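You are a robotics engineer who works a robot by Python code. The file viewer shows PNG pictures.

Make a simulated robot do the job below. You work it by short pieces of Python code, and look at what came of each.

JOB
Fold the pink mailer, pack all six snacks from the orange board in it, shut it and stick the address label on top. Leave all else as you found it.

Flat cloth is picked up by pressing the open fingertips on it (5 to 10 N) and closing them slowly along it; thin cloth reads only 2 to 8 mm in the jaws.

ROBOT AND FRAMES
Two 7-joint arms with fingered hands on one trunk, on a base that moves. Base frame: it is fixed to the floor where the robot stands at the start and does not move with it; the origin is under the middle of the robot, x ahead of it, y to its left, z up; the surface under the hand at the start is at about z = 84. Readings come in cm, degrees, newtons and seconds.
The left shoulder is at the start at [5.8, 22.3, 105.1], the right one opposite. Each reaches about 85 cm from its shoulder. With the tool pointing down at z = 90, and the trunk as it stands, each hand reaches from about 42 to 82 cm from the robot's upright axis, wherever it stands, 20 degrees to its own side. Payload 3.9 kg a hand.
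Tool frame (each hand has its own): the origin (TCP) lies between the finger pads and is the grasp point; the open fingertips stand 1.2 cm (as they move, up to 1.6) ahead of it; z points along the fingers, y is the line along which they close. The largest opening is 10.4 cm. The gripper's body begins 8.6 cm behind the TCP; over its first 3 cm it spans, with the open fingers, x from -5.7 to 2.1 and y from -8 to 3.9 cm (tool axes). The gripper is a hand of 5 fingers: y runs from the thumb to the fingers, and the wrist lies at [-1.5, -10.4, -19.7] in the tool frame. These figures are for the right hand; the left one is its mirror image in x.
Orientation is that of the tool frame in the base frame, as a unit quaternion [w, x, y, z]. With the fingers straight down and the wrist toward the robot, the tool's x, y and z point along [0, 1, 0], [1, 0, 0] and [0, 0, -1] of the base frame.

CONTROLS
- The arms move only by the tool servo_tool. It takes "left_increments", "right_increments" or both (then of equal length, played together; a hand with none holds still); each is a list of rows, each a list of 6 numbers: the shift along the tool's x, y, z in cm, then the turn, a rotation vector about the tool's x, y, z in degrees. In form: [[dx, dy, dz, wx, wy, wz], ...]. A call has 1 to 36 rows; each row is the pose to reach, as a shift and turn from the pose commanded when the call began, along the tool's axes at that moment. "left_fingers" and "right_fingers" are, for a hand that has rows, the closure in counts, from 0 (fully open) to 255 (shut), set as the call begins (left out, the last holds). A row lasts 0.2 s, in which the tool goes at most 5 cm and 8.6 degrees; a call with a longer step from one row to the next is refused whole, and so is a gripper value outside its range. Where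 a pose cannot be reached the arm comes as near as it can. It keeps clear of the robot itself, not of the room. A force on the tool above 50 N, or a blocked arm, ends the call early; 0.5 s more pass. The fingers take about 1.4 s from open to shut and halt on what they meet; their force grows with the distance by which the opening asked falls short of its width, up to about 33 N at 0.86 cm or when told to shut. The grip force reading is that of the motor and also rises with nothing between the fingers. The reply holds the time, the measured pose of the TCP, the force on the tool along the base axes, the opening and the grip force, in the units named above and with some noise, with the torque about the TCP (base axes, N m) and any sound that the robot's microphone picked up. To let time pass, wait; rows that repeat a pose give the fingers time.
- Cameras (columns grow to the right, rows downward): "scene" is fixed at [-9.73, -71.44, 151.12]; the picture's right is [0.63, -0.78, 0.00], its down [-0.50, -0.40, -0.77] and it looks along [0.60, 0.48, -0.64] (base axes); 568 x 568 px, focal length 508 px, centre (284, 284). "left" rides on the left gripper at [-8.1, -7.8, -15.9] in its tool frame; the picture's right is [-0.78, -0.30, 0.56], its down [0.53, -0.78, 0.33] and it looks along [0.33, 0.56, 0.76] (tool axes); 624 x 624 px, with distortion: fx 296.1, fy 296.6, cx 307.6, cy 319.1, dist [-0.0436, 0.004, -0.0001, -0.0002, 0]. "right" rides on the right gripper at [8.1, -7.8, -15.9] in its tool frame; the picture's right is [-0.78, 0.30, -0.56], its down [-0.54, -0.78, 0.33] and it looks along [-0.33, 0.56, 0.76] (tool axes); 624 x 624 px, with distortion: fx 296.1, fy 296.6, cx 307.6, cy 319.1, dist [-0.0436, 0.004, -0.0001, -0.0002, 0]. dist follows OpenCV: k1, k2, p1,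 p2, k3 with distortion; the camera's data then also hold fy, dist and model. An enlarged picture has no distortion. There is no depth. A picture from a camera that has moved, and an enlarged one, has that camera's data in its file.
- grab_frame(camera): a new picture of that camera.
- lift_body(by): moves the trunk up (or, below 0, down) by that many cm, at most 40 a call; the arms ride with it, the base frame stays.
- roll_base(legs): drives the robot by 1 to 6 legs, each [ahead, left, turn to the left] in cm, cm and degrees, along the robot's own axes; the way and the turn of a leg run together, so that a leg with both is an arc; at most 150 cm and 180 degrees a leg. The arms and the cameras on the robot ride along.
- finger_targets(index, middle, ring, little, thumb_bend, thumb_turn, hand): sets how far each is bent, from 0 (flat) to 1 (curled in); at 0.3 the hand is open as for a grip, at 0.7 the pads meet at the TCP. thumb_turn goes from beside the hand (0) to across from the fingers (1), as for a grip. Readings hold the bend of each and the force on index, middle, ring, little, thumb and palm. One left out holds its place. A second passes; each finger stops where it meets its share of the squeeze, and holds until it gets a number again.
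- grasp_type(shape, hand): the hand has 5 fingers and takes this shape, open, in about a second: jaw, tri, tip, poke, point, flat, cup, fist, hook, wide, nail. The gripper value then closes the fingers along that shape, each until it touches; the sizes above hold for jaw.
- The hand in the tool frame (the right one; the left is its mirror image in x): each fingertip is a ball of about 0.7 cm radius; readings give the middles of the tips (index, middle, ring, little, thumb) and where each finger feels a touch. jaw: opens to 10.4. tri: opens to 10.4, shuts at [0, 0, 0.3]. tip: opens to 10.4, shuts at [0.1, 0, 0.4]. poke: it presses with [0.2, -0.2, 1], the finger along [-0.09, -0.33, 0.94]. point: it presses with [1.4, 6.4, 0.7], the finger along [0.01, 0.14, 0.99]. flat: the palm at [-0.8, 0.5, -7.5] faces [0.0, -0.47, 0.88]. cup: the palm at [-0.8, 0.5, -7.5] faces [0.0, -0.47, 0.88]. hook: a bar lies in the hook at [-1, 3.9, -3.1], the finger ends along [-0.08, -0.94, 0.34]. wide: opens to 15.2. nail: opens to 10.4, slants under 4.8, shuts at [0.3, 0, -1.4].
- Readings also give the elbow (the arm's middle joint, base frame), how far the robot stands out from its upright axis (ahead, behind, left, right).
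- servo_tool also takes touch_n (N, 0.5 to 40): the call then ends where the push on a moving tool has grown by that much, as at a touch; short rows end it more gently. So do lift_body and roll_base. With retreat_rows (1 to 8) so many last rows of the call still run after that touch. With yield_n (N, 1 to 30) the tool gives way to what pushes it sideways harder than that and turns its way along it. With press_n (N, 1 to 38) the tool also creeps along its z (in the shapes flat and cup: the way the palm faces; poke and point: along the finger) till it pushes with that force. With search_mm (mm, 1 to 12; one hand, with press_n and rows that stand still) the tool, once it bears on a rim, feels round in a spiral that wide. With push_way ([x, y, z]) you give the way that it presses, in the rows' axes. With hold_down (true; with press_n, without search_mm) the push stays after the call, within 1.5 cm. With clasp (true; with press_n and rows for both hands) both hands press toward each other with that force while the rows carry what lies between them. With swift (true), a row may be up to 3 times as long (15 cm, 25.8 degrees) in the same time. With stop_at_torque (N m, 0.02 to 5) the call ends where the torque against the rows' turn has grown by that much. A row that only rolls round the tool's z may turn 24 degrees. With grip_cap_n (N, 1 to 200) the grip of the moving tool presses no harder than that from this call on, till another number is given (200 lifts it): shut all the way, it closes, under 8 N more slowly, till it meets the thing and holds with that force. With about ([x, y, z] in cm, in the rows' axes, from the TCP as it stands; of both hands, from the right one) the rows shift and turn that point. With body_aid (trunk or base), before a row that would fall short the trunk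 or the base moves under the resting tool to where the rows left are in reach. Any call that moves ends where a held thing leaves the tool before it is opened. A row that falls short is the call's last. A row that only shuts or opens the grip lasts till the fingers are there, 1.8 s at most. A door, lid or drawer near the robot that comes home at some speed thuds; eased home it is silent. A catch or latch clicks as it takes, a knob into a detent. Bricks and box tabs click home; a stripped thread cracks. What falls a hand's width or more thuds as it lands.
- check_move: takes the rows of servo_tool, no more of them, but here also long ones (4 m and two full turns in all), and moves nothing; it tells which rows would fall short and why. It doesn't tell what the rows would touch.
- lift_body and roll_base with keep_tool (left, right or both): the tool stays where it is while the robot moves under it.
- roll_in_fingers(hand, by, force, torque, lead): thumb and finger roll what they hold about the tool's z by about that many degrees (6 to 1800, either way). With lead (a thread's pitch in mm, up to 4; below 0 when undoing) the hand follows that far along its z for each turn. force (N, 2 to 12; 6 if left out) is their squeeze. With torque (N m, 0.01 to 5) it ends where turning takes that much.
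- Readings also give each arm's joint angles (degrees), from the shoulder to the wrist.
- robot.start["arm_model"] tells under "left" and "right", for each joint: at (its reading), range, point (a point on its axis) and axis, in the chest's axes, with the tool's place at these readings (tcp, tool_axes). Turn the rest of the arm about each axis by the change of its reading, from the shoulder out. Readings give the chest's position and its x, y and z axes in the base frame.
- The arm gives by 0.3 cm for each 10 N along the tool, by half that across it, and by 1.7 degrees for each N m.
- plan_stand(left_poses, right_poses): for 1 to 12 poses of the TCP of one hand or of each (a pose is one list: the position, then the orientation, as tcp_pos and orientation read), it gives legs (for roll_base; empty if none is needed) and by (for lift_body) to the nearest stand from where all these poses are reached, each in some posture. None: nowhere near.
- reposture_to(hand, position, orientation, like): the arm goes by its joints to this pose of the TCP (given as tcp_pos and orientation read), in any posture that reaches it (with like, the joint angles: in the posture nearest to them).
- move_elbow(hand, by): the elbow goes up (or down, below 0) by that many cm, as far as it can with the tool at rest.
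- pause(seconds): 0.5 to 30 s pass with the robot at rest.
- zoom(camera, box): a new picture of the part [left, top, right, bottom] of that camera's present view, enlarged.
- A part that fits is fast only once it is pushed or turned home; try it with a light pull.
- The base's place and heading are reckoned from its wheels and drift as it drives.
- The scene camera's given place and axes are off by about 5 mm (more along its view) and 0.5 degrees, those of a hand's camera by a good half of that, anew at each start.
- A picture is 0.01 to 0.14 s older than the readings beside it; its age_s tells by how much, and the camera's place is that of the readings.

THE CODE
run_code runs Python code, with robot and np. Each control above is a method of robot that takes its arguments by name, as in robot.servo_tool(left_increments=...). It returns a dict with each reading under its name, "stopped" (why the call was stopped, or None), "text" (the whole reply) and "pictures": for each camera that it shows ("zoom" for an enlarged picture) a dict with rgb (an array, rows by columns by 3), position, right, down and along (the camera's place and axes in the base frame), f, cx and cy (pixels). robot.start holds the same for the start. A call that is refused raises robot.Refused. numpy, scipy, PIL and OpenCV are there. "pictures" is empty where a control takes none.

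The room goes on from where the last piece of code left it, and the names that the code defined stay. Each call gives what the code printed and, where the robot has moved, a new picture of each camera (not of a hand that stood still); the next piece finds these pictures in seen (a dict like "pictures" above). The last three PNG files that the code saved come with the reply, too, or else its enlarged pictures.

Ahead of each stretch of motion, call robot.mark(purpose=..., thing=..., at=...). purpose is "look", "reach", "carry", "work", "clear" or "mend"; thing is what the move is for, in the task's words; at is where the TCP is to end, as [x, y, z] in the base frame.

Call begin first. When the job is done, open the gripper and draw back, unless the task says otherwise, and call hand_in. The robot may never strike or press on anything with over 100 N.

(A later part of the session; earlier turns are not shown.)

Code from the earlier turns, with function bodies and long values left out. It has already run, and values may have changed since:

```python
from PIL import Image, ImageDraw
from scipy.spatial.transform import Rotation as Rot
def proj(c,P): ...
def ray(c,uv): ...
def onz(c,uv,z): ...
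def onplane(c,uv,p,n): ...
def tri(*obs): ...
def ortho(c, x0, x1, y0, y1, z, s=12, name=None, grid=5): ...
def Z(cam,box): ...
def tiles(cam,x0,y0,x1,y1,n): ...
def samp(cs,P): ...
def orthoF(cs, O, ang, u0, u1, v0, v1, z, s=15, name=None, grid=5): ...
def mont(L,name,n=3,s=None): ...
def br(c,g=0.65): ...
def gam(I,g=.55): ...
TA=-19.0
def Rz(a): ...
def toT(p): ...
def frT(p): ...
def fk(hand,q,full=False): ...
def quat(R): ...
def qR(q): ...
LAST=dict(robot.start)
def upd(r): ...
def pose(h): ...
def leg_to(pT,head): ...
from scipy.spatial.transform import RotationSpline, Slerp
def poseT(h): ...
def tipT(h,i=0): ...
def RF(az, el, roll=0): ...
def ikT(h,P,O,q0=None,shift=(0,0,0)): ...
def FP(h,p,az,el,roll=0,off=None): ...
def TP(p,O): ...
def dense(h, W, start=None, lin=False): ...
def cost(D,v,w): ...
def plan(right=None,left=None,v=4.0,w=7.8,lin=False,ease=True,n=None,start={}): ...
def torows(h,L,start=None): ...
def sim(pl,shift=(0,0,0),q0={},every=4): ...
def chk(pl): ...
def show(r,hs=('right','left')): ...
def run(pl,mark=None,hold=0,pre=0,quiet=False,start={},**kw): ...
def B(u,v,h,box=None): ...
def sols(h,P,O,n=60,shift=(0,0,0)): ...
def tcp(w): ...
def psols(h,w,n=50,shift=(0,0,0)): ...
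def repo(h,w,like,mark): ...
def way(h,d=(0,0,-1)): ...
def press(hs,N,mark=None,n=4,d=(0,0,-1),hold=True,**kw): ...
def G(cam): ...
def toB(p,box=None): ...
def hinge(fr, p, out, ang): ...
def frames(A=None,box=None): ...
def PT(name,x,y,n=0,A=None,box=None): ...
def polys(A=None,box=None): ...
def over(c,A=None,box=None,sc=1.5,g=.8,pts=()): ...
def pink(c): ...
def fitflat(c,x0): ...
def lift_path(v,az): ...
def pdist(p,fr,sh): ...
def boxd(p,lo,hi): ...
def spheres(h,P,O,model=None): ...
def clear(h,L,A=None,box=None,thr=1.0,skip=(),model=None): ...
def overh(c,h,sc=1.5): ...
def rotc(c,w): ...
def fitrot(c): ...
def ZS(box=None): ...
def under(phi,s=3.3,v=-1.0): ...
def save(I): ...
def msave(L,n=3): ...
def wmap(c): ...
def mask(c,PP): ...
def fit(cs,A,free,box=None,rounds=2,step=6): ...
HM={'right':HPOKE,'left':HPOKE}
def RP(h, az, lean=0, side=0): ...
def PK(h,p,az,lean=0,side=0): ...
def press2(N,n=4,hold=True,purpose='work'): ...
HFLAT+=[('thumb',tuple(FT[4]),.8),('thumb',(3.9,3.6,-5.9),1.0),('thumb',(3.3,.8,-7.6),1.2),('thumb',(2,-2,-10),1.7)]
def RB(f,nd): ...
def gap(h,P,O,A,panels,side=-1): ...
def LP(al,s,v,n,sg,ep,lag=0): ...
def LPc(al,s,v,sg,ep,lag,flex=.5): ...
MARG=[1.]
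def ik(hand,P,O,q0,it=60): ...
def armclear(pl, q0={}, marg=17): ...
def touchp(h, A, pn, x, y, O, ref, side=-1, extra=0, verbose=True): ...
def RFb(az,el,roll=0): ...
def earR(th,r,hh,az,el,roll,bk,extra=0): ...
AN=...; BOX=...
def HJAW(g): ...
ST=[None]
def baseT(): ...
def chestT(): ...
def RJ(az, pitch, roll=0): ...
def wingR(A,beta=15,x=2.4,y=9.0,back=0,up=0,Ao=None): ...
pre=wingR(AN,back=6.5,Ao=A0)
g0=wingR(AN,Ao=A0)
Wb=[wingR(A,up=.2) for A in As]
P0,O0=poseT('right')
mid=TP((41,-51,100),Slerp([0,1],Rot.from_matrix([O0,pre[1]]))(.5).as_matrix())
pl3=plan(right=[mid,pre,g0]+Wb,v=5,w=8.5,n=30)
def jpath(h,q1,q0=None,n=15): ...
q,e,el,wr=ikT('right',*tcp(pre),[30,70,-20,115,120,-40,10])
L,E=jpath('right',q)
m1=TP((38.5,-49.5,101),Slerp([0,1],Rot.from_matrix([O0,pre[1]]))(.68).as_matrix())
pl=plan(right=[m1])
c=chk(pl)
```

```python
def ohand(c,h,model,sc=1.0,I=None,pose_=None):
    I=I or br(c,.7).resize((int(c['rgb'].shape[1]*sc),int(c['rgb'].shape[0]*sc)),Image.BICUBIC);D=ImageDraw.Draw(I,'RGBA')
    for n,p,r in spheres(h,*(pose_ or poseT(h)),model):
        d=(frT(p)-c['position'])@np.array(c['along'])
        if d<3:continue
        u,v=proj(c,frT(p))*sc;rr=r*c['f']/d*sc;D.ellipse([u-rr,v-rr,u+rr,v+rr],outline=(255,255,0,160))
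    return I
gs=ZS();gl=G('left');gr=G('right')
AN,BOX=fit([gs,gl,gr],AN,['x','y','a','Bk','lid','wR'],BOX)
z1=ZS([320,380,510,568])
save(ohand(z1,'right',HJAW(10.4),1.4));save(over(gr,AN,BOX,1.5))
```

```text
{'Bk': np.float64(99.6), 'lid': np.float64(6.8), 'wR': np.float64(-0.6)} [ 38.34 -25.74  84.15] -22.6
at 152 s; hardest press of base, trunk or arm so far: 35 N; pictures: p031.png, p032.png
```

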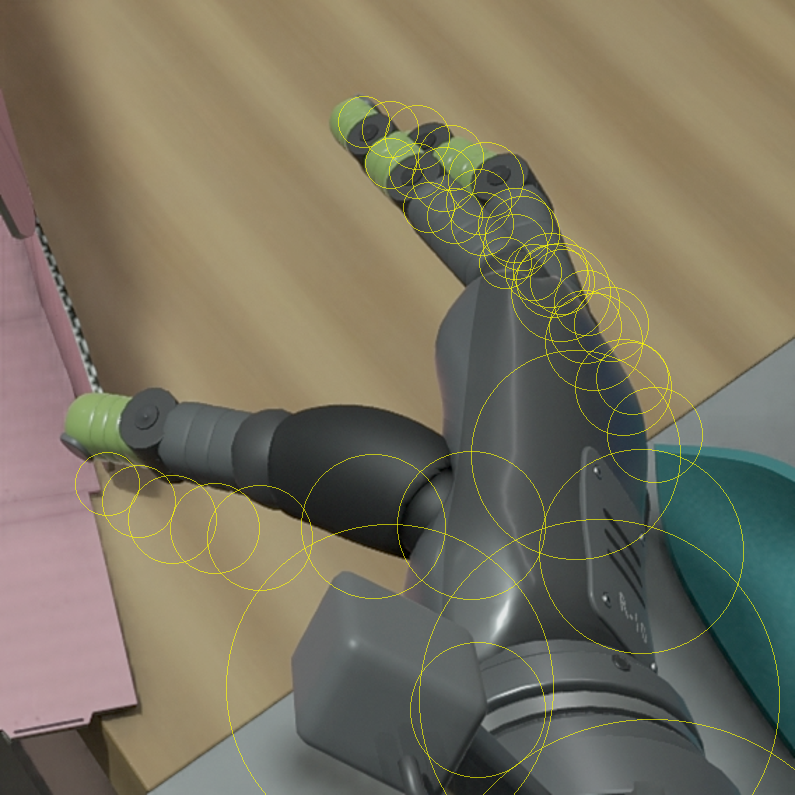

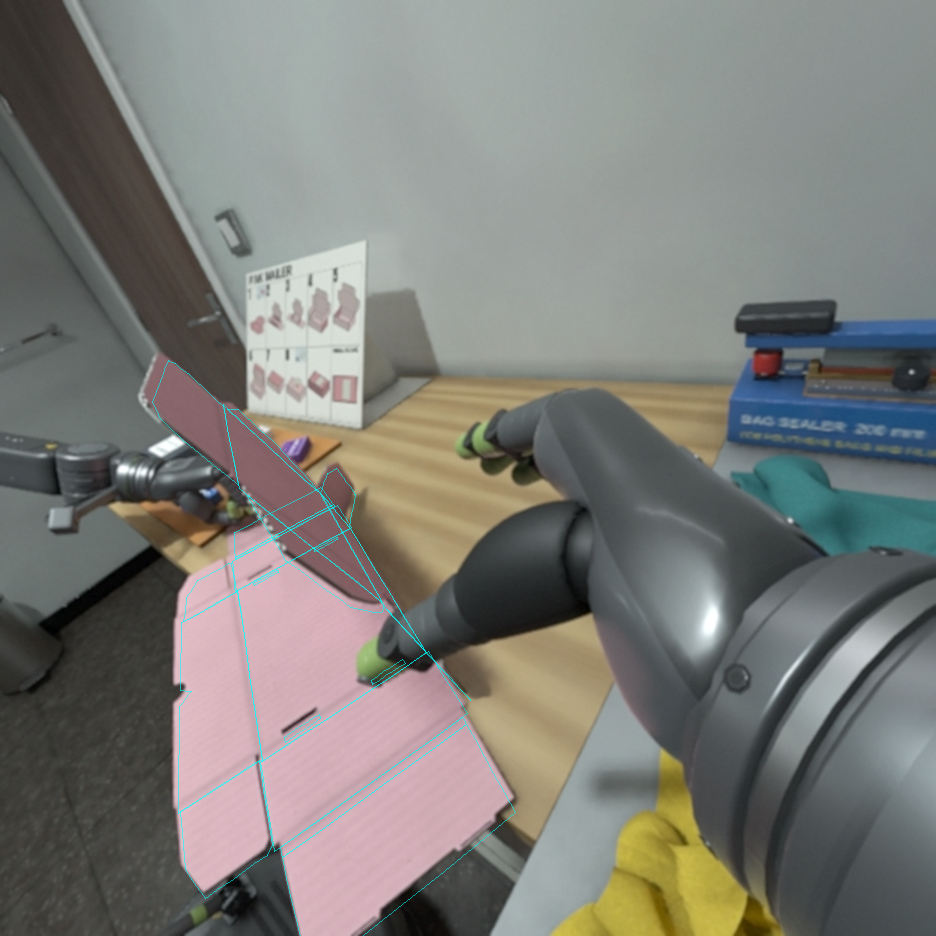

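```python
def cnt(g): return int(round(255*(1-g/10.4)))
A0=dict(AN,Bk=95,lid=3)
pre=wingR(AN,back=5.5,Ao=A0);g0=wingR(AN,Ao=A0)
pl=plan(right=[pre,g0],v=3.5);c=chk(pl);clear('right',pl['right'],AN,thr=1.5,model=HJAW(6));armclear(pl)
if 'every row' in c['text']:
    r=run(pl,('reach','pink mailer lid'),right_fingers=cnt(5.5));print(r['right_fingertips'],r['right_bend'])
```

```text
7 rows: every row is in reach
right clear<1.5: {}
right arm gap (1.1, 'grey', 6, np.float64(0.0)) elbow z [97, 95, 94, 93, 92, 92, 91] q [-13.  35.  21. 120.  96. -48.  23.] err 0.0
t 153.9 stopped: None []
right tcpT [ 36.79 -38.44  99.11] indexT [ 40.14 -38.51 100.07] F_T [-0.25 -0.19  0.7 ] ff [0.2, 0.0, 0.0, 0.1, 0.0, 0.1] gap 5.44 
   q [-12.2, 34.3, 21.5, 121.0, 94.9, -48.5, 24.1] elbowT [ -5.77 -55.08  91.58]
  | left_touch: [[-0.17, 0.29, 0.77], -, -, -, -]
  | right joints allow a turn about the tool's z of: [190.0, -190.0]
  | hardest press of base, trunk or arm so far: 35 N
  | stops so far: 1
[[0.63, 3.41, 0.4], [-1.19, 3.32, 0.41], [-2.7, 3.65, 0.0], [-4.31, 3.75, -1.28], [-0.11, -3.55, 0.27]] [0.49, 0.49, 0.48, 0.49, 0.49, 1.0]
at 154 s; hardest press of base, trunk or arm so far: 35 N; pictures: scene, right
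```

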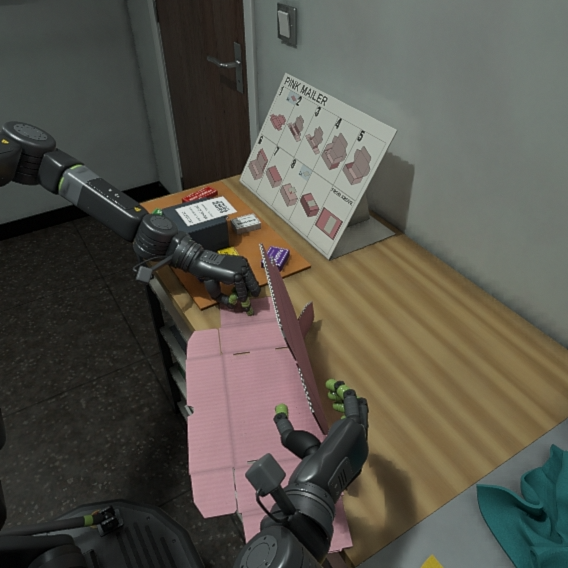

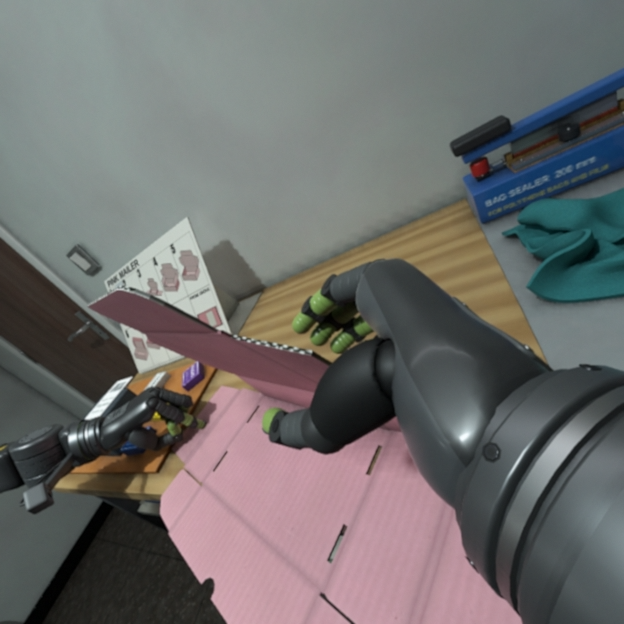

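```python
As=[dict(AN,Bk=95-13*t,lid=3-51*t,wR=-12) for t in(.2,.4,.6,.8,1)]
Wb=[wingR(A,up=.25) for A in As]
pl=plan(right=Wb,v=3.5,w=7);c=chk(pl);armclear(pl);MARG[0]=17;sim(pl,every=1);MARG[0]=1
z1=ZS([230,350,400,520]);save(ohand(z1,'right',HJAW(5.4),1.4))
```

```text
11 rows: every row is in reach
right arm gap (0.9, 'grey', 0, np.float64(0.0)) elbow z [92, 93, 94, 95, 96, 96, 97, 97, 97, 98, 98] q [ 26.  47.  -8.  79. 103. -75.  70.] err 0.0
right 0 [ -9.  37.  20. 118.  95. -50.  29.] err 0.0 elbow [ -4. -56.  92.] wrist [ 24. -56. 103.]
right 1 [ -4.  41.  16. 113.  95. -52.  36.] err 0.0 elbow [ -2. -58.  94.] wrist [ 27. -57. 104.]
right 2 [  0.  43.  13. 109.  96. -54.  42.] err 0.0 elbow [ -0. -59.  94.] wrist [ 29. -58. 104.]
right 3 [  4.  45.  11. 106.  97. -56.  48.] err 0.0 elbow [  1. -59.  95.] wrist [ 30. -59. 105.]
right 4 [  7.  47.   7. 102.  98. -58.  52.] err 0.0 elbow [  3. -60.  96.] wrist [ 32. -59. 105.]
right 5 [ 11.  48.   4.  98.  99. -61.  57.] err 0.0 elbow [  4. -60.  97.] wrist [ 33. -60. 105.]
right 6 [ 15.  48.   1.  94. 100. -64.  60.] err 0.0 elbow [  6. -60.  97.] wrist [ 35. -61. 104.]
right 7 [ 19.  48.  -2.  89. 101. -68.  64.] err 0.0 elbow [  7. -60.  98.] wrist [ 37. -61. 104.]
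right 8 [ 22.  48.  -5.  84. 102. -71.  67.] err 0.0 elbow [  8. -60.  98.] wrist [ 38. -62. 103.]
right 9 [ 25.  47.  -7.  80. 103. -74.  69.] err 0.0 elbow [  9. -60.  98.] wrist [ 39. -62. 103.]
right 10 [ 26.  47.  -8.  79. 103. -75.  70.] err 0.0 elbow [ 10. -60.  98.] wrist [ 40. -63. 103.]
at 154 s; hardest press of base, trunk or arm so far: 35 N; pictures: scene, p033.png
```

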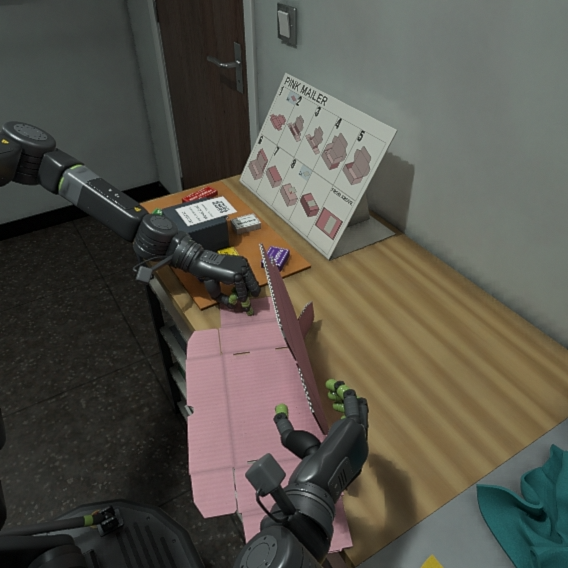

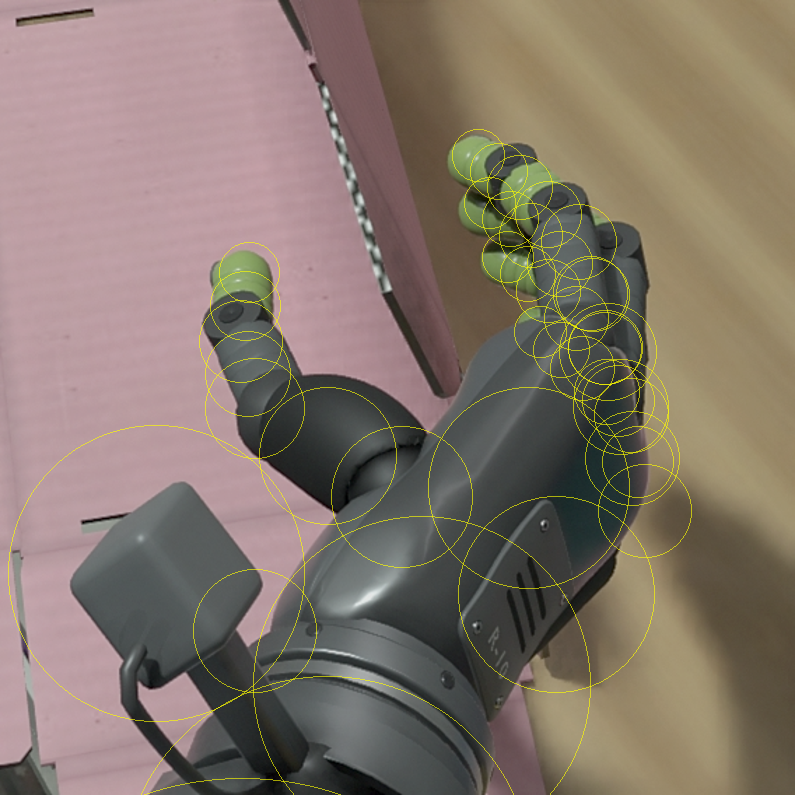

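```python
def grip(h,c,mark=None,cap=None,n=1):
    if mark: robot.mark(purpose=mark[0],thing=mark[1],at=[round(float(x),1) for x in pose(h)[0]])
    kw={'grip_cap_n':cap} if cap else {}
    r=upd(robot.servo_tool(**{h+'_increments':[[0]*6]*n,h+'_fingers':c},**kw));show(r,(h,));print('grip',r[h+'_grip_force'],r[h+'_fingertips'],r[h+'_moment']);return r
robot.mark(purpose='reach',thing='pink mailer lid',at=[round(float(x),1) for x in pose('right')[0]])
r=upd(robot.move_elbow(hand='right',by=8));show(r,('right',))
r=grip('right',255)
pl=plan(right=Wb,v=3.5,w=7);c=chk(pl);armclear(pl)
```

```text
t 154.9 stopped: None []
right tcpT [ 36.79 -38.65  99.13] indexT [ 40.17 -38.7  100.09] F_T [ 0.04 -0.41  0.  ] ff [0.1, 0.0, 0.0, 0.1, 0.0, 0.0] gap 5.44 
   q [-20.6, 53.3, 14.3, 121.0, 111.7, -27.7, 16.2] elbowT [ -6.85 -62.35  99.5 ]
  | left_touch: [[-0.08, 0.29, 0.77], -, -, -, -]
  | hardest press of base, trunk or arm so far: 35 N
  | stops so far: 1
t 157.5 stopped: None []
right tcpT [ 36.91 -38.6   99.24] indexT [ 37.37 -38.2   99.77] F_T [ 1.87 -0.2   1.  ] ff [15.4, 8.6, 6.4, 2.2, 30.2, 0.0] gap 0.13 
   q [-20.4, 52.9, 14.3, 121.0, 111.6, -27.7, 15.8] elbowT [ -6.47 -62.63  99.21]
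  | left_mean force: [0.06, -3.67, 19.43]
  | left_touch: [[-0.04, 0.3, 0.81], -, -, -, -]
  | right_mean force: [0.46, -0.11, 0.14]
  | right_touch: [[0.43, 0.02, 0.31], [-0.87, 0.11, 0.28], [-2.81, 0.17, 0.11], [-4.33, -0.04, -1.12], [0.15, -0.33, 0.09]]
  | right joints allow a turn about the tool's z of: [20.0, -190.0]
  | hardest press of base, trunk or arm so far: 35 N
  | stops so far: 1
grip 33.1 [[0.59, 0.46, 0.32], [-0.9, 0.5, 0.34], [-2.79, 0.6, 0.04], [-4.28, 0.43, -1.28], [0.04, -0.78, 0.23]] [-0.16, -0.21, -0.04]
11 rows: every row is in reach
right arm gap (9.0, 'cloth', 0, np.float64(0.2)) elbow z [100, 102, 103, 104, 104, 104, 104, 103, 103, 103, 103] q [ 32.  58. -28.  79. 120. -63.  65.] err 0.0
at 158 s; hardest press of base, trunk or arm so far: 35 N; pictures: scene, right
```

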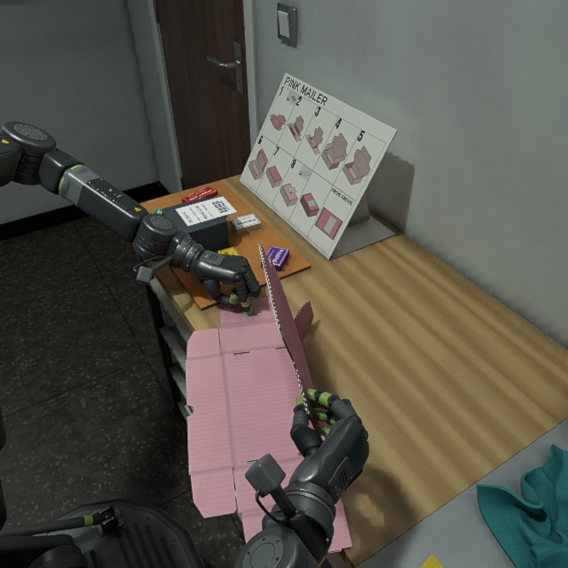

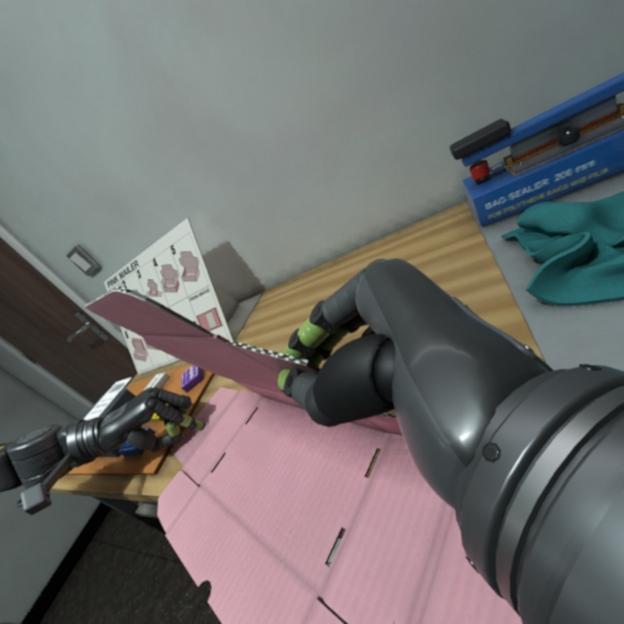

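```python
r=run(pl,('work','pink mailer lid'),hold=1);print(r['right_moment'],toT(r['left_force']))
gs=ZS();gl=G('left');gr=G('right')
A1,B1=fit([gs,gl,gr],dict(AN,Bk=82,lid=-48,wR=-8),['x','y','a','Bk','lid','wR'],BOX)
save(over(gl,A1,B1,1.5))
```

```text
t 160.5 stopped: None []
right tcpT [ 48.29 -43.38  95.51] indexT [ 49.06 -43.11  95.49] F_T [ 4.29 -2.33  5.8 ] ff [16.6, 7.2, 3.0, 1.2, 29.3, 0.0] gap 0.07 
   q [31.9, 57.6, -27.2, 78.7, 119.3, -63.4, 65.7] elbowT [  9.42 -62.94 102.97]
  | left_touch: [[-0.16, 0.28, 0.73], -, -, -, -]
  | right_touch: [[0.59, 0.05, 0.41], [-0.86, 0.05, 0.35], [-2.8, -0.11, 0.04], [-4.14, -0.35, -1.19], [0.07, -0.29, 0.09]]
  | right joints allow a turn about the tool's z of: [70.0, -120.0]
  | hardest press of base, trunk or arm so far: 35 N
  | stops so far: 1
[0.0, -0.11, -0.1] [ 0.67 -3.47 21.  ]
{'Bk': np.float64(79.4), 'lid': np.float64(-44.7), 'wR': np.float64(-7.4)} [ 38.19 -25.61  84.15] -22.7
at 161 s; hardest press of base, trunk or arm so far: 35 N; pictures: scene, right, p034.png
```

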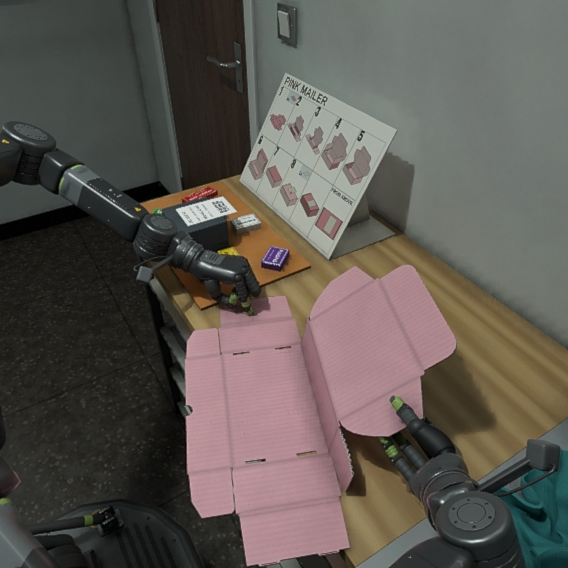

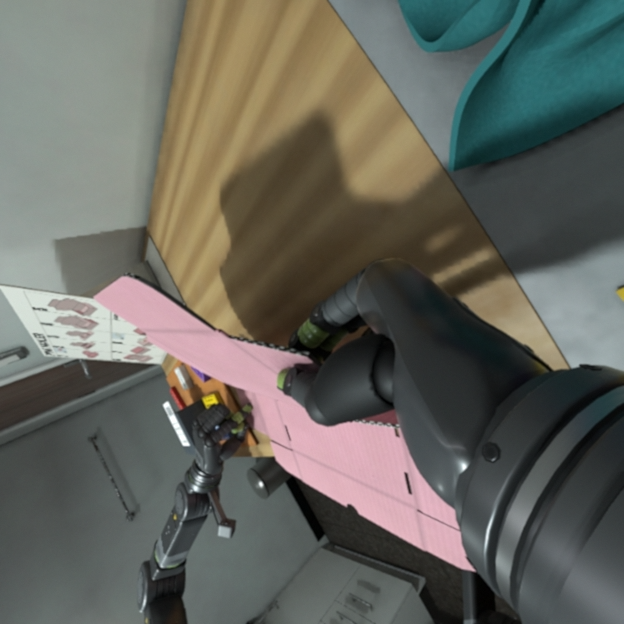

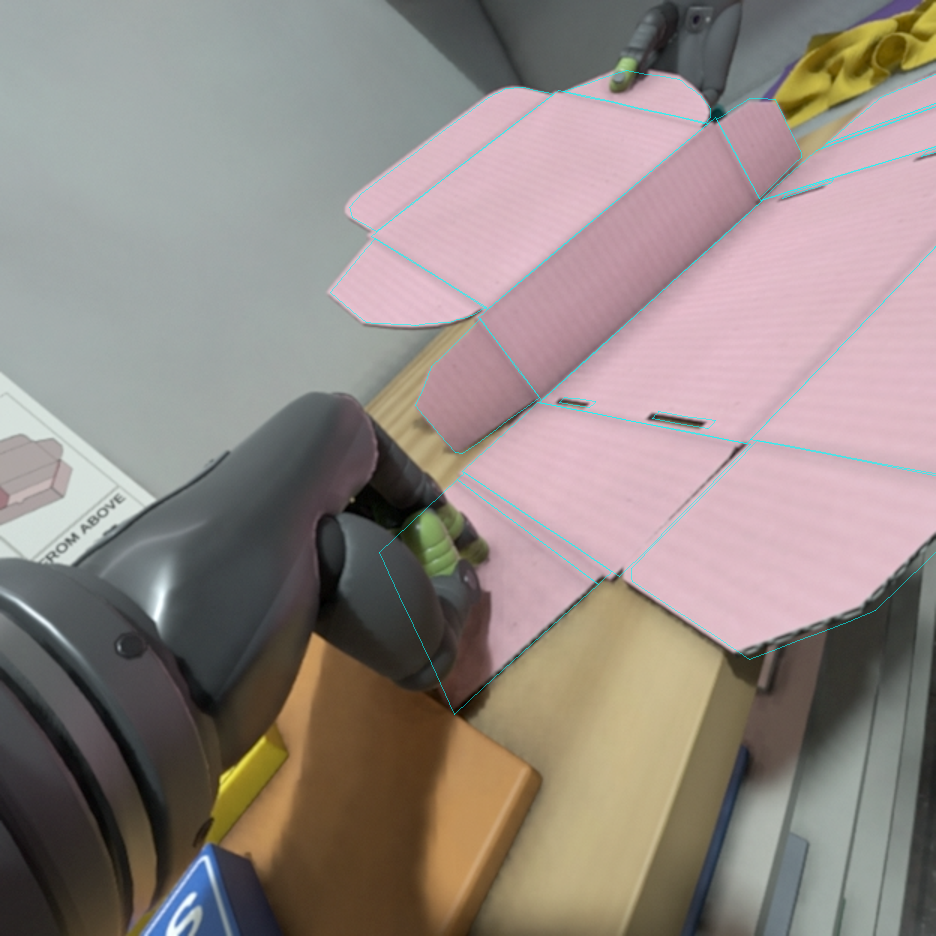

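```python
Wb2=[wingR(dict(AN,Bk=82,lid=-58,wR=-12),up=.5)]
Wb3=[wingR(dict(AN,Bk=b,lid=l,wR=-12),up=.3) for b,l in((87,-42),(93,-25))]
p1=plan(right=Wb2,n=3,ease=False);p2=plan(right=Wb3,start={'right':p1['right'][-1]},v=3.5,w=7.5)
pl={'right':p1['right']+p2['right']};c=chk(pl);armclear(pl);clear('right',pl['right'],dict(AN,Bk=82,lid=-58),thr=1.5,model=HJAW(0),skip=('wR','lid'))
if 'every row' in c['text']:
    r=run(pl,('work','pink mailer lid'))
    if not r['stopped']: r=grip('right',cnt(6),('clear','pink mailer lid'))
gs=ZS();gl=G('left');gr=G('right')
A1,B1=fit([gs,gl,gr],dict(AN,Bk=93,lid=-22,wR=-5),['x','y','a','Bk','lid','wR','eBL','eBR'],BOX)
save(over(gl,A1,B1,1.5))
```

```text
11 rows: every row is in reach
right arm gap (10.3, 'cloth', 2, np.float64(0.0)) elbow z [102, 102, 102, 102, 103, 103, 104, 104, 104, 105, 105] q [  7.  67. -10. 104. 119. -37.  43.] err 0.0
right clear<1.5: {}
t 163.2 stopped: None []
right tcpT [ 43.09 -41.14  98.89] indexT [ 43.82 -40.79  99.31] F_T [-0.82 -3.14  1.7 ] ff [18.6, 6.8, 3.0, 0.8, 28.9, 0.0] gap 0.06 
   q [6.5, 67.3, -10.4, 104.2, 119.3, -37.1, 44.1] elbowT [  1.94 -65.99 104.97]
  | left_touch: [[-0.06, 0.35, 0.78], -, -, -, -]
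  | right_touch: [[0.74, 0.06, 0.28], [-0.78, -0.1, 0.29], [-2.66, -0.22, -0.03], [-4.09, -0.56, -1.3], [0.07, -0.36, 0.1]]
  | right joints allow a turn about the tool's z of: [140.0, -130.0]
  | hardest press of base, trunk or arm so far: 35 N
  | stops so far: 1
t 165.0 stopped: None []
right tcpT [ 43.23 -40.97  98.64] indexT [ 46.9  -41.04  97.83] F_T [ 0.22 -0.03 -0.7 ] ff [0.0, 0.0, 0.1, 0.0, 0.0, 0.1] gap 5.89 
   q [6.4, 67.1, -10.3, 104.3, 119.1, -37.0, 44.0] elbowT [  1.93 -65.93 105.  ]
  | left_mean force: [-0.76, -3.57, 19.67]
  | left_touch: [[-0.1, 0.33, 0.81], -, -, -, -]
  | right_mean force: [-0.11, -0.64, 0.58]
  | right joints allow a turn about the tool's z of: [140.0, -130.0]
  | hardest press of base, trunk or arm so far: 35 N
  | stops so far: 1
grip 0.1 [[0.69, 3.67, 0.4], [-1.09, 3.71, 0.39], [-2.8, 3.73, 0.06], [-4.33, 3.87, -1.24], [0.01, -3.9, 0.3]] [0.0, 0.03, 0.01]
{'Bk': np.float64(83.6), 'lid': np.float64(-23.2), 'wR': np.float64(-2.6), 'eBL': np.float64(-19.2), 'eBR': np.float64(-4.4)} [ 38.22 -25.5   84.15] -22.7
at 165 s; hardest press of base, trunk or arm so far: 35 N; pictures: scene, right, p035.png
```

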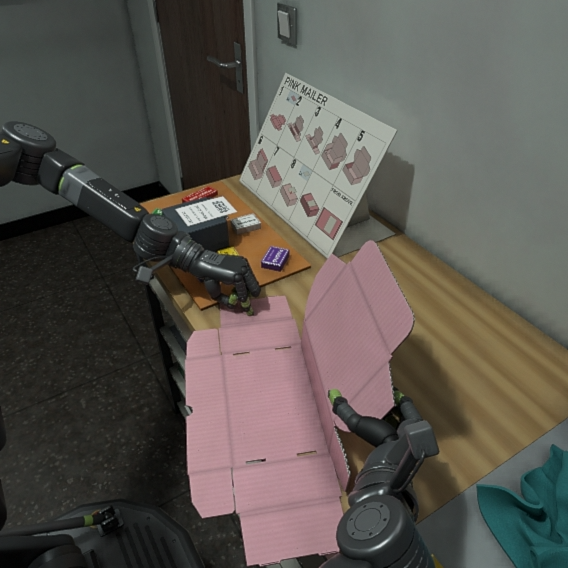

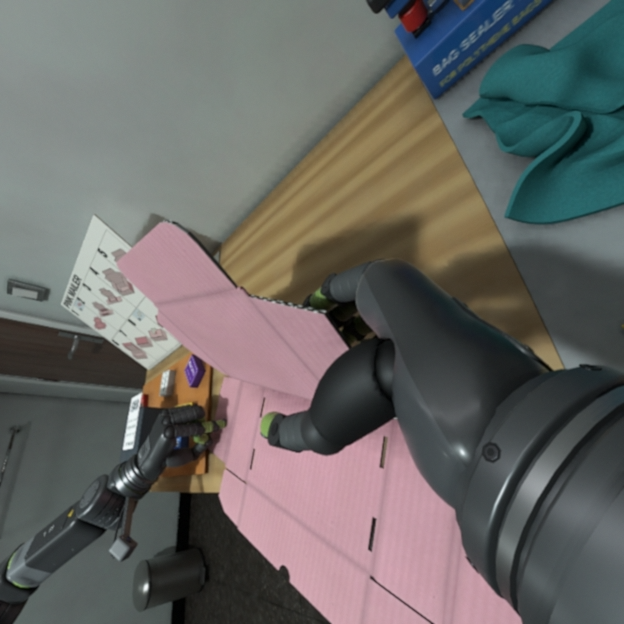

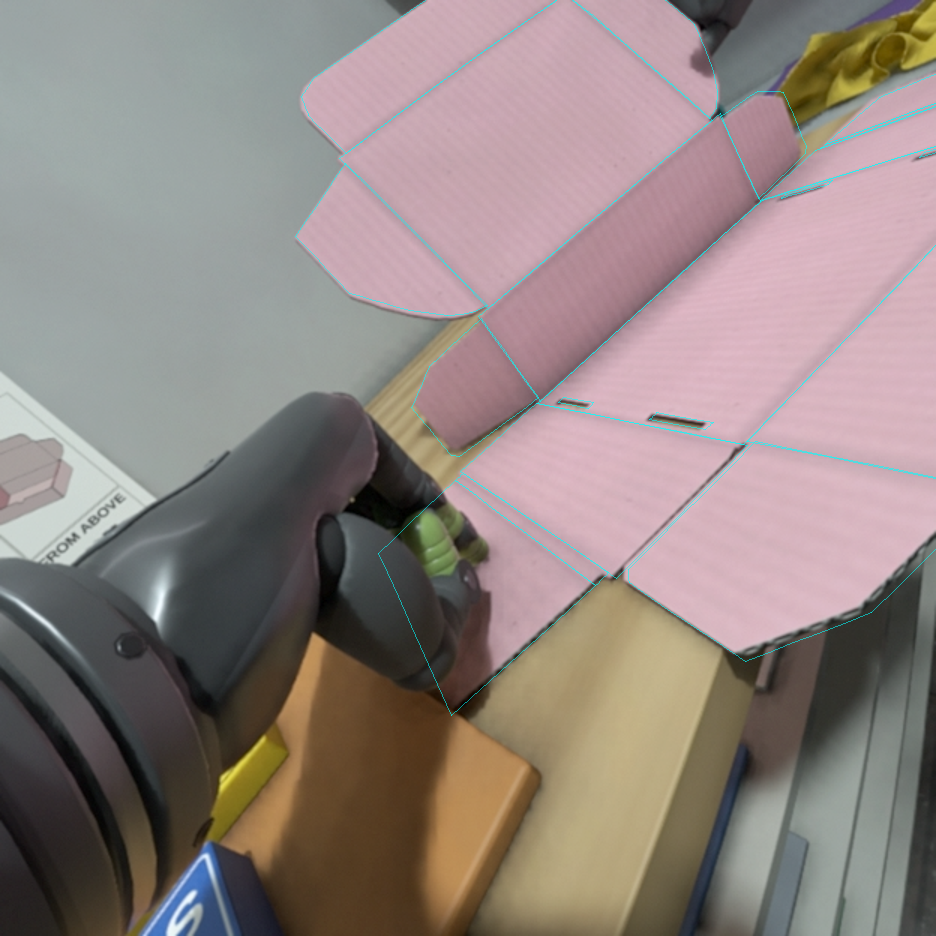

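```python
AN,BOX=A1,B1
def hh(LR,LL,mR=None,mL=None):
    n=max(len(LR),len(LL));best=(99,)
    for k in range(n):
        a=spheres('right',*LR[min(k,len(LR)-1)],mR);b=spheres('left',*LL[min(k,len(LL)-1)],mL)
        ca=np.array([x[1] for x in a]);cb=np.array([x[1] for x in b]);d=np.linalg.norm(ca[:,None]-cb[None],axis=2)-np.array([x[2] for x in a])[:,None]-np.array([x[2] for x in b])[None]
        i,j=np.unravel_index(d.argmin(),d.shape)
        if d[i,j]<best[0]:best=(round(float(d[i,j]),1),a[i][0],b[j][0],k)
    print('hand-hand gap',best)
def TH(h,g): return np.array([0,-(g/2+.8),.25])
def FI(h,g): return np.array([-1.1 if h=='right' else 1.1,g/2+.62,.4])
P0,O0=poseT('right');z=O0[:,2]
Rend=RJ(30,50)
wr1=TP(P0-5.5*z+np.array([0,0,.3]),O0);wr2=TP((36,-47,98),Slerp([0,1],Rot.from_matrix([O0,Rend]))(.55).as_matrix())
t0=tipT('left')
wl=[PK('left',t0+np.array([-.3,-.8,2]),-49),PK('left',B(1.3,9,2.8),-72),PK('left',B(2,5,1.1),-80)]
pl=plan(right=[wr1,wr2],left=wl,v=3.5);c=chk(pl);armclear(pl)
clear('right',pl['right'],AN,thr=1.0,model=HJAW(6));clear('left',pl['left'],AN,thr=1.0);hh(pl['right'],pl['left'],HJAW(6))
# after the base move
ST[0]=(-14,-10,-7,0)
g=6
F0=(PT('F',4.9,-3,-1.8,AN),RJ(0,60),TH('right',g))
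F90=TP(B(-7.1,-3,3.8),RJ(BOX['a'],90))
for w in(F0,F90):psols('right',w,n=12)
psols('left',wl[-1],n=6)
ST[0]=None
hh([tcp(F0),tcp(F90)],[tcp(wl[-1])],HJAW(6))
```

```text
10 rows: every row is in reach
right arm gap (12.3, 'grey', 9, np.float64(0.0)) elbow z [105, 105, 106, 106, 106, 105, 105, 104, 103, 103] q [-28.  59.  31. 117. 107. -40.   0.] err 0.0
left arm gap (6.4, 'disp', 0, np.float64(1.0)) elbow z [111, 116, 117, 118, 118, 118, 119, 118, 118, 117] q [  94.   18. -126.   86.   11.   14.   79.] err 0.0
right clear<1: {}
left clear<1: {'knuck/Bk': (-0.5, 9), 'knuck/lid': (-0.2, 8), 'tip/rL': (0.3, 0), 'tip/floor': (0.3, 9), 'tip/table': (0.5, 9), 'knuck/wL': (0.6, 7), 'knuck/eBL': (0.9, 6)}
hand-hand gap (23.5, 'itip', 'mcp', 9)
[  0.  -5. -29. 114. -28. -52.  23.] elbow [-14. -29.  85.] wrist [ 13. -20.  96.] margin 18
[ 12.  12. -44. 114. -28. -62.  45.] elbow [ -9. -39.  86.] wrist [ 13. -20.  96.] margin 30
[ 16.  15. -49. 114. -28. -65.  51.] elbow [ -7. -41.  87.] wrist [ 13. -20.  96.] margin 30
[ 50.  28. -88. 114. 163.  79. -94.] elbow [  5. -49.  98.] wrist [ 13. -20.  96.] margin 1
[  79.   22. -120.  114.   -5.  -85.  115.] elbow [ 13. -47. 110.] wrist [ 13. -20.  96.] margin 27
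[ 100.    2. -145.  114.   10.  -84.  145.] elbow [ 17. -37. 121.] wrist [ 13. -20.  96.] margin 2
[  18.  -21.  -11.  113.  147.   95. -166.] elbow [ -4. -22.  89.] wrist [ 20. -23. 108.] margin 2
[  49.   25.  -59.  113. -162.  104. -106.] elbow [  6. -48.  98.] wrist [ 20. -23. 108.] margin 2
[ 119.   10. -144.  113.   58.  -54.  132.] elbow [ 14. -40. 131.] wrist [ 20. -23. 108.] margin 3
[ 120.    8. -145.  113. -122.   52.  -47.] elbow [ 14. -40. 132.] wrist [ 20. -23. 108.] margin 2
[ 47.  -3. -17.  57.  60. -73. -58.] elbow [14.  7. 96.] wrist [ 42.  -5. 100.] margin 20
[ 60.  14. -60.  58. -81.  50. 127.] elbow [ 19.  14. 102.] wrist [ 42.  -5. 100.] margin 37
[ 64.  16. -68.  57. 107. -46. -55.] elbow [ 19.  15. 103.] wrist [ 42.  -5. 100.] margin 39
[  84.   16. -112.   57.  -18.   31.  102.] elbow [ 22.  15. 113.] wrist [ 42.  -5. 100.] margin 35
hand-hand gap (4.7, 'id', 'thumb', 0)
at 165 s; hardest press of base, trunk or arm so far: 35 N; pictures: scene
```

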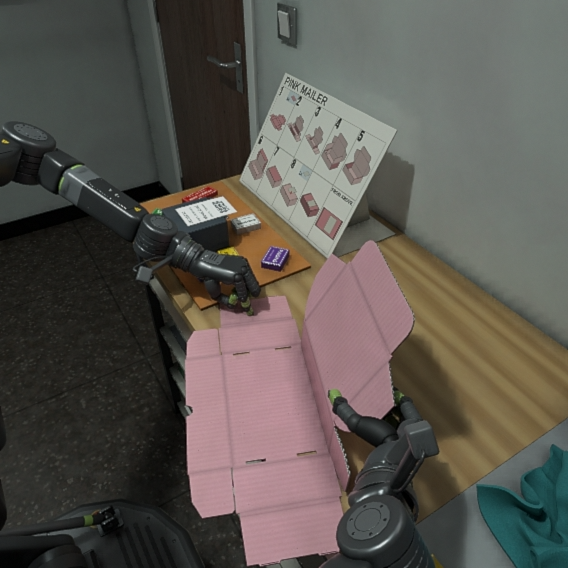

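```python
wl=[PK('left',t0+np.array([-.3,-.8,2]),-49),PK('left',B(.2,9,2.8),-68),PK('left',B(.7,5,1.0),-74)]
pl=plan(right=[wr1,wr2],left=wl,v=3.5);c=chk(pl)
clear('left',pl['left'],AN,thr=1.0);hh([tcp(F0),tcp(F90)],[tcp(wl[-1])],HJAW(6))
if 'every row' in c['text']:
    r=run(pl,('reach','pink mailer floor','left'))
    if not r['stopped']: r=press(('left',),18,('work','pink mailer floor'),n=3)
```

```text
10 rows: every row is in reach
left clear<1: {'tip/floor': (0.2, 9), 'tip/rL': (0.3, 0), 'tip/table': (0.4, 9), 'knuck/Bk': (0.9, 9)}
hand-hand gap (3.1, 'id', 'thumb', 0)
t 168.3 stopped: None []
right tcpT [ 35.83 -46.86  98.22] indexT [ 39.25 -46.12  99.57] F_T [-0.15 -0.48 -0.3 ] ff [0.1, 0.0, 0.0, 0.0, 0.1, 0.0] gap 5.91 
   q [-28.1, 57.4, 31.9, 117.6, 105.6, -41.4, 0.7] elbowT [ -8.08 -63.96 102.52]
left tcpT [ 41.14 -20.42  85.12] indexT [ 40.76 -20.21  84.86] F_T [ 2.01  7.99 21.3 ] ff [20.8, 0.0, 0.0, 0.0, 0.1, 0.0] gap 0.0 
   q [92.9, 21.4, -125.0, 93.8, 13.3, 4.1, 77.9] elbowT [ 30.14  18.86 117.29]
  | left_touch: [[-0.42, -0.07, 0.89], -, -, -, -]
  | left joints allow a turn about the tool's z of: [300.0, -180.0]
  | right joints allow a turn about the tool's z of: [200.0, -180.0]
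  | hardest press of base, trunk or arm so far: 35 N
  | stops so far: 1
t 169.1 stopped: None []
left tcpT [ 40.82 -20.57  85.04] indexT [ 40.73 -21.23  84.82] F_T [-2.13  8.04 16.9 ] ff [17.0, 0.0, 0.1, 0.0, 0.0, 0.0] gap 0.0 
   q [92.6, 21.5, -124.8, 93.9, 13.2, 4.1, 77.7] elbowT [ 30.2   19.21 117.34]
  | left_mean force: [2.02, 7.11, 18.06]
  | left_touch: [[-0.17, 0.79, 1.1], -, -, -, -]
  | right_mean force: [-0.18, 0.01, 0.1]
  | left joints allow a turn about the tool's z of: [300.0, -180.0]
  | hardest press of base, trunk or arm so far: 35 N
  | stops so far: 1
at 169 s; hardest press of base, trunk or arm so far: 35 N; pictures: scene, right, left
```

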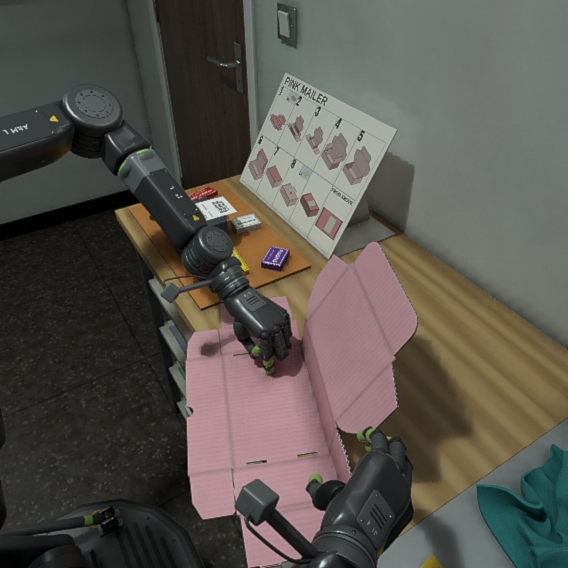

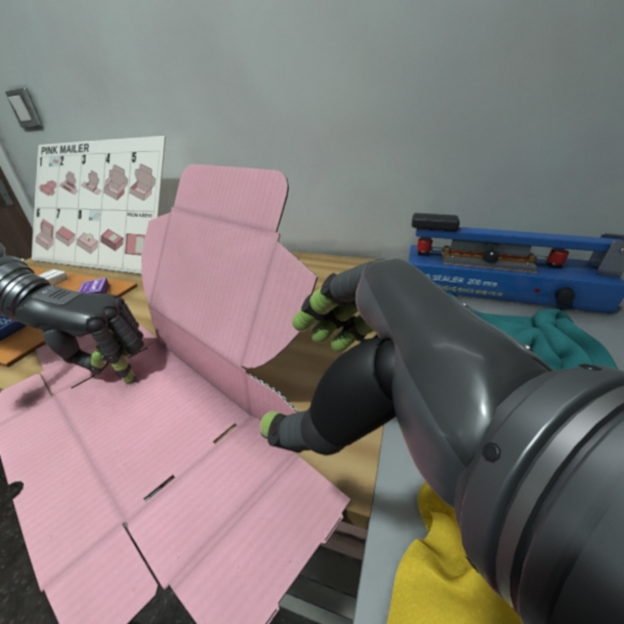

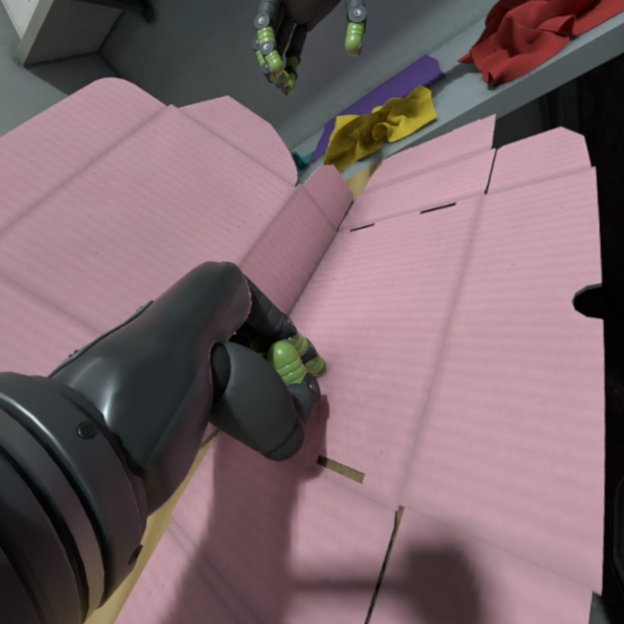

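```python
lg=leg_to([-14,-5.5],TA-8);print(lg)
robot.mark(purpose='reach',thing='pink mailer front wall',at=[round(float(x),1) for x in frT([19.6,-44.3,98.2])])
r=upd(robot.roll_base(legs=[lg],keep_tool='left'));show(r);print(baseT(),chestT())
gs=ZS();gl=G('left');gr=G('right')
AN,BOX=fit([gs,gl,gr],AN,['x','y','a','Bk','lid','F'],BOX)
save(over(gl,AN,BOX,1.5));save(over(gr,AN,BOX,1.5));save(over(gs,AN,BOX,1.5))
```

```text
[-11.664360011206679, 6.867503870575452, -7.899999999999999]
t 173.1 stopped: None []
right tcpT [ 19.85 -44.32  97.93] indexT [ 23.34 -44.07  99.29] F_T [0.66 0.54 0.5 ] ff [0.0, 0.0, 0.1, 0.0, 0.0, 0.0] gap 5.91 
   q [-28.1, 57.5, 31.8, 117.7, 105.4, -41.3, 0.9] elbowT [-26.02 -55.2  102.87]
left tcpT [ 41.11 -21.    85.05] indexT [ 40.95 -21.32  84.73] F_T [ 3.36 -3.6  18.3 ] ff [18.5, 0.0, 0.0, 0.1, 0.0, 0.0] gap 0.0 
   q [91.6, 10.3, -128.8, 64.0, 17.6, 18.1, 84.8] elbowT [ 23.8   15.49 116.64]
  | left_touch: [[-0.34, 0.58, 0.95], -, -, -, -]
  | hardest press of base, trunk or arm so far: 35 N
  | stops so far: 1
(array([-14.2 ,  -5.97,   0.  ]), -8.0) (array([-16.31,  -5.66, 118.05]), array([[ 0.99,  0.14,  0.03],
       [-0.14,  0.99, -0.01],
       [-0.03,  0.  ,  1.  ]]))
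{'Bk': np.float64(83.5), 'lid': np.float64(-22.7), 'F': np.float64(1.2)} [ 38.19 -26.05  84.15] -22.4
at 173 s; hardest press of base, trunk or arm so far: 35 N; pictures: scene, right, left, p036.png, p037.png, p038.png
```

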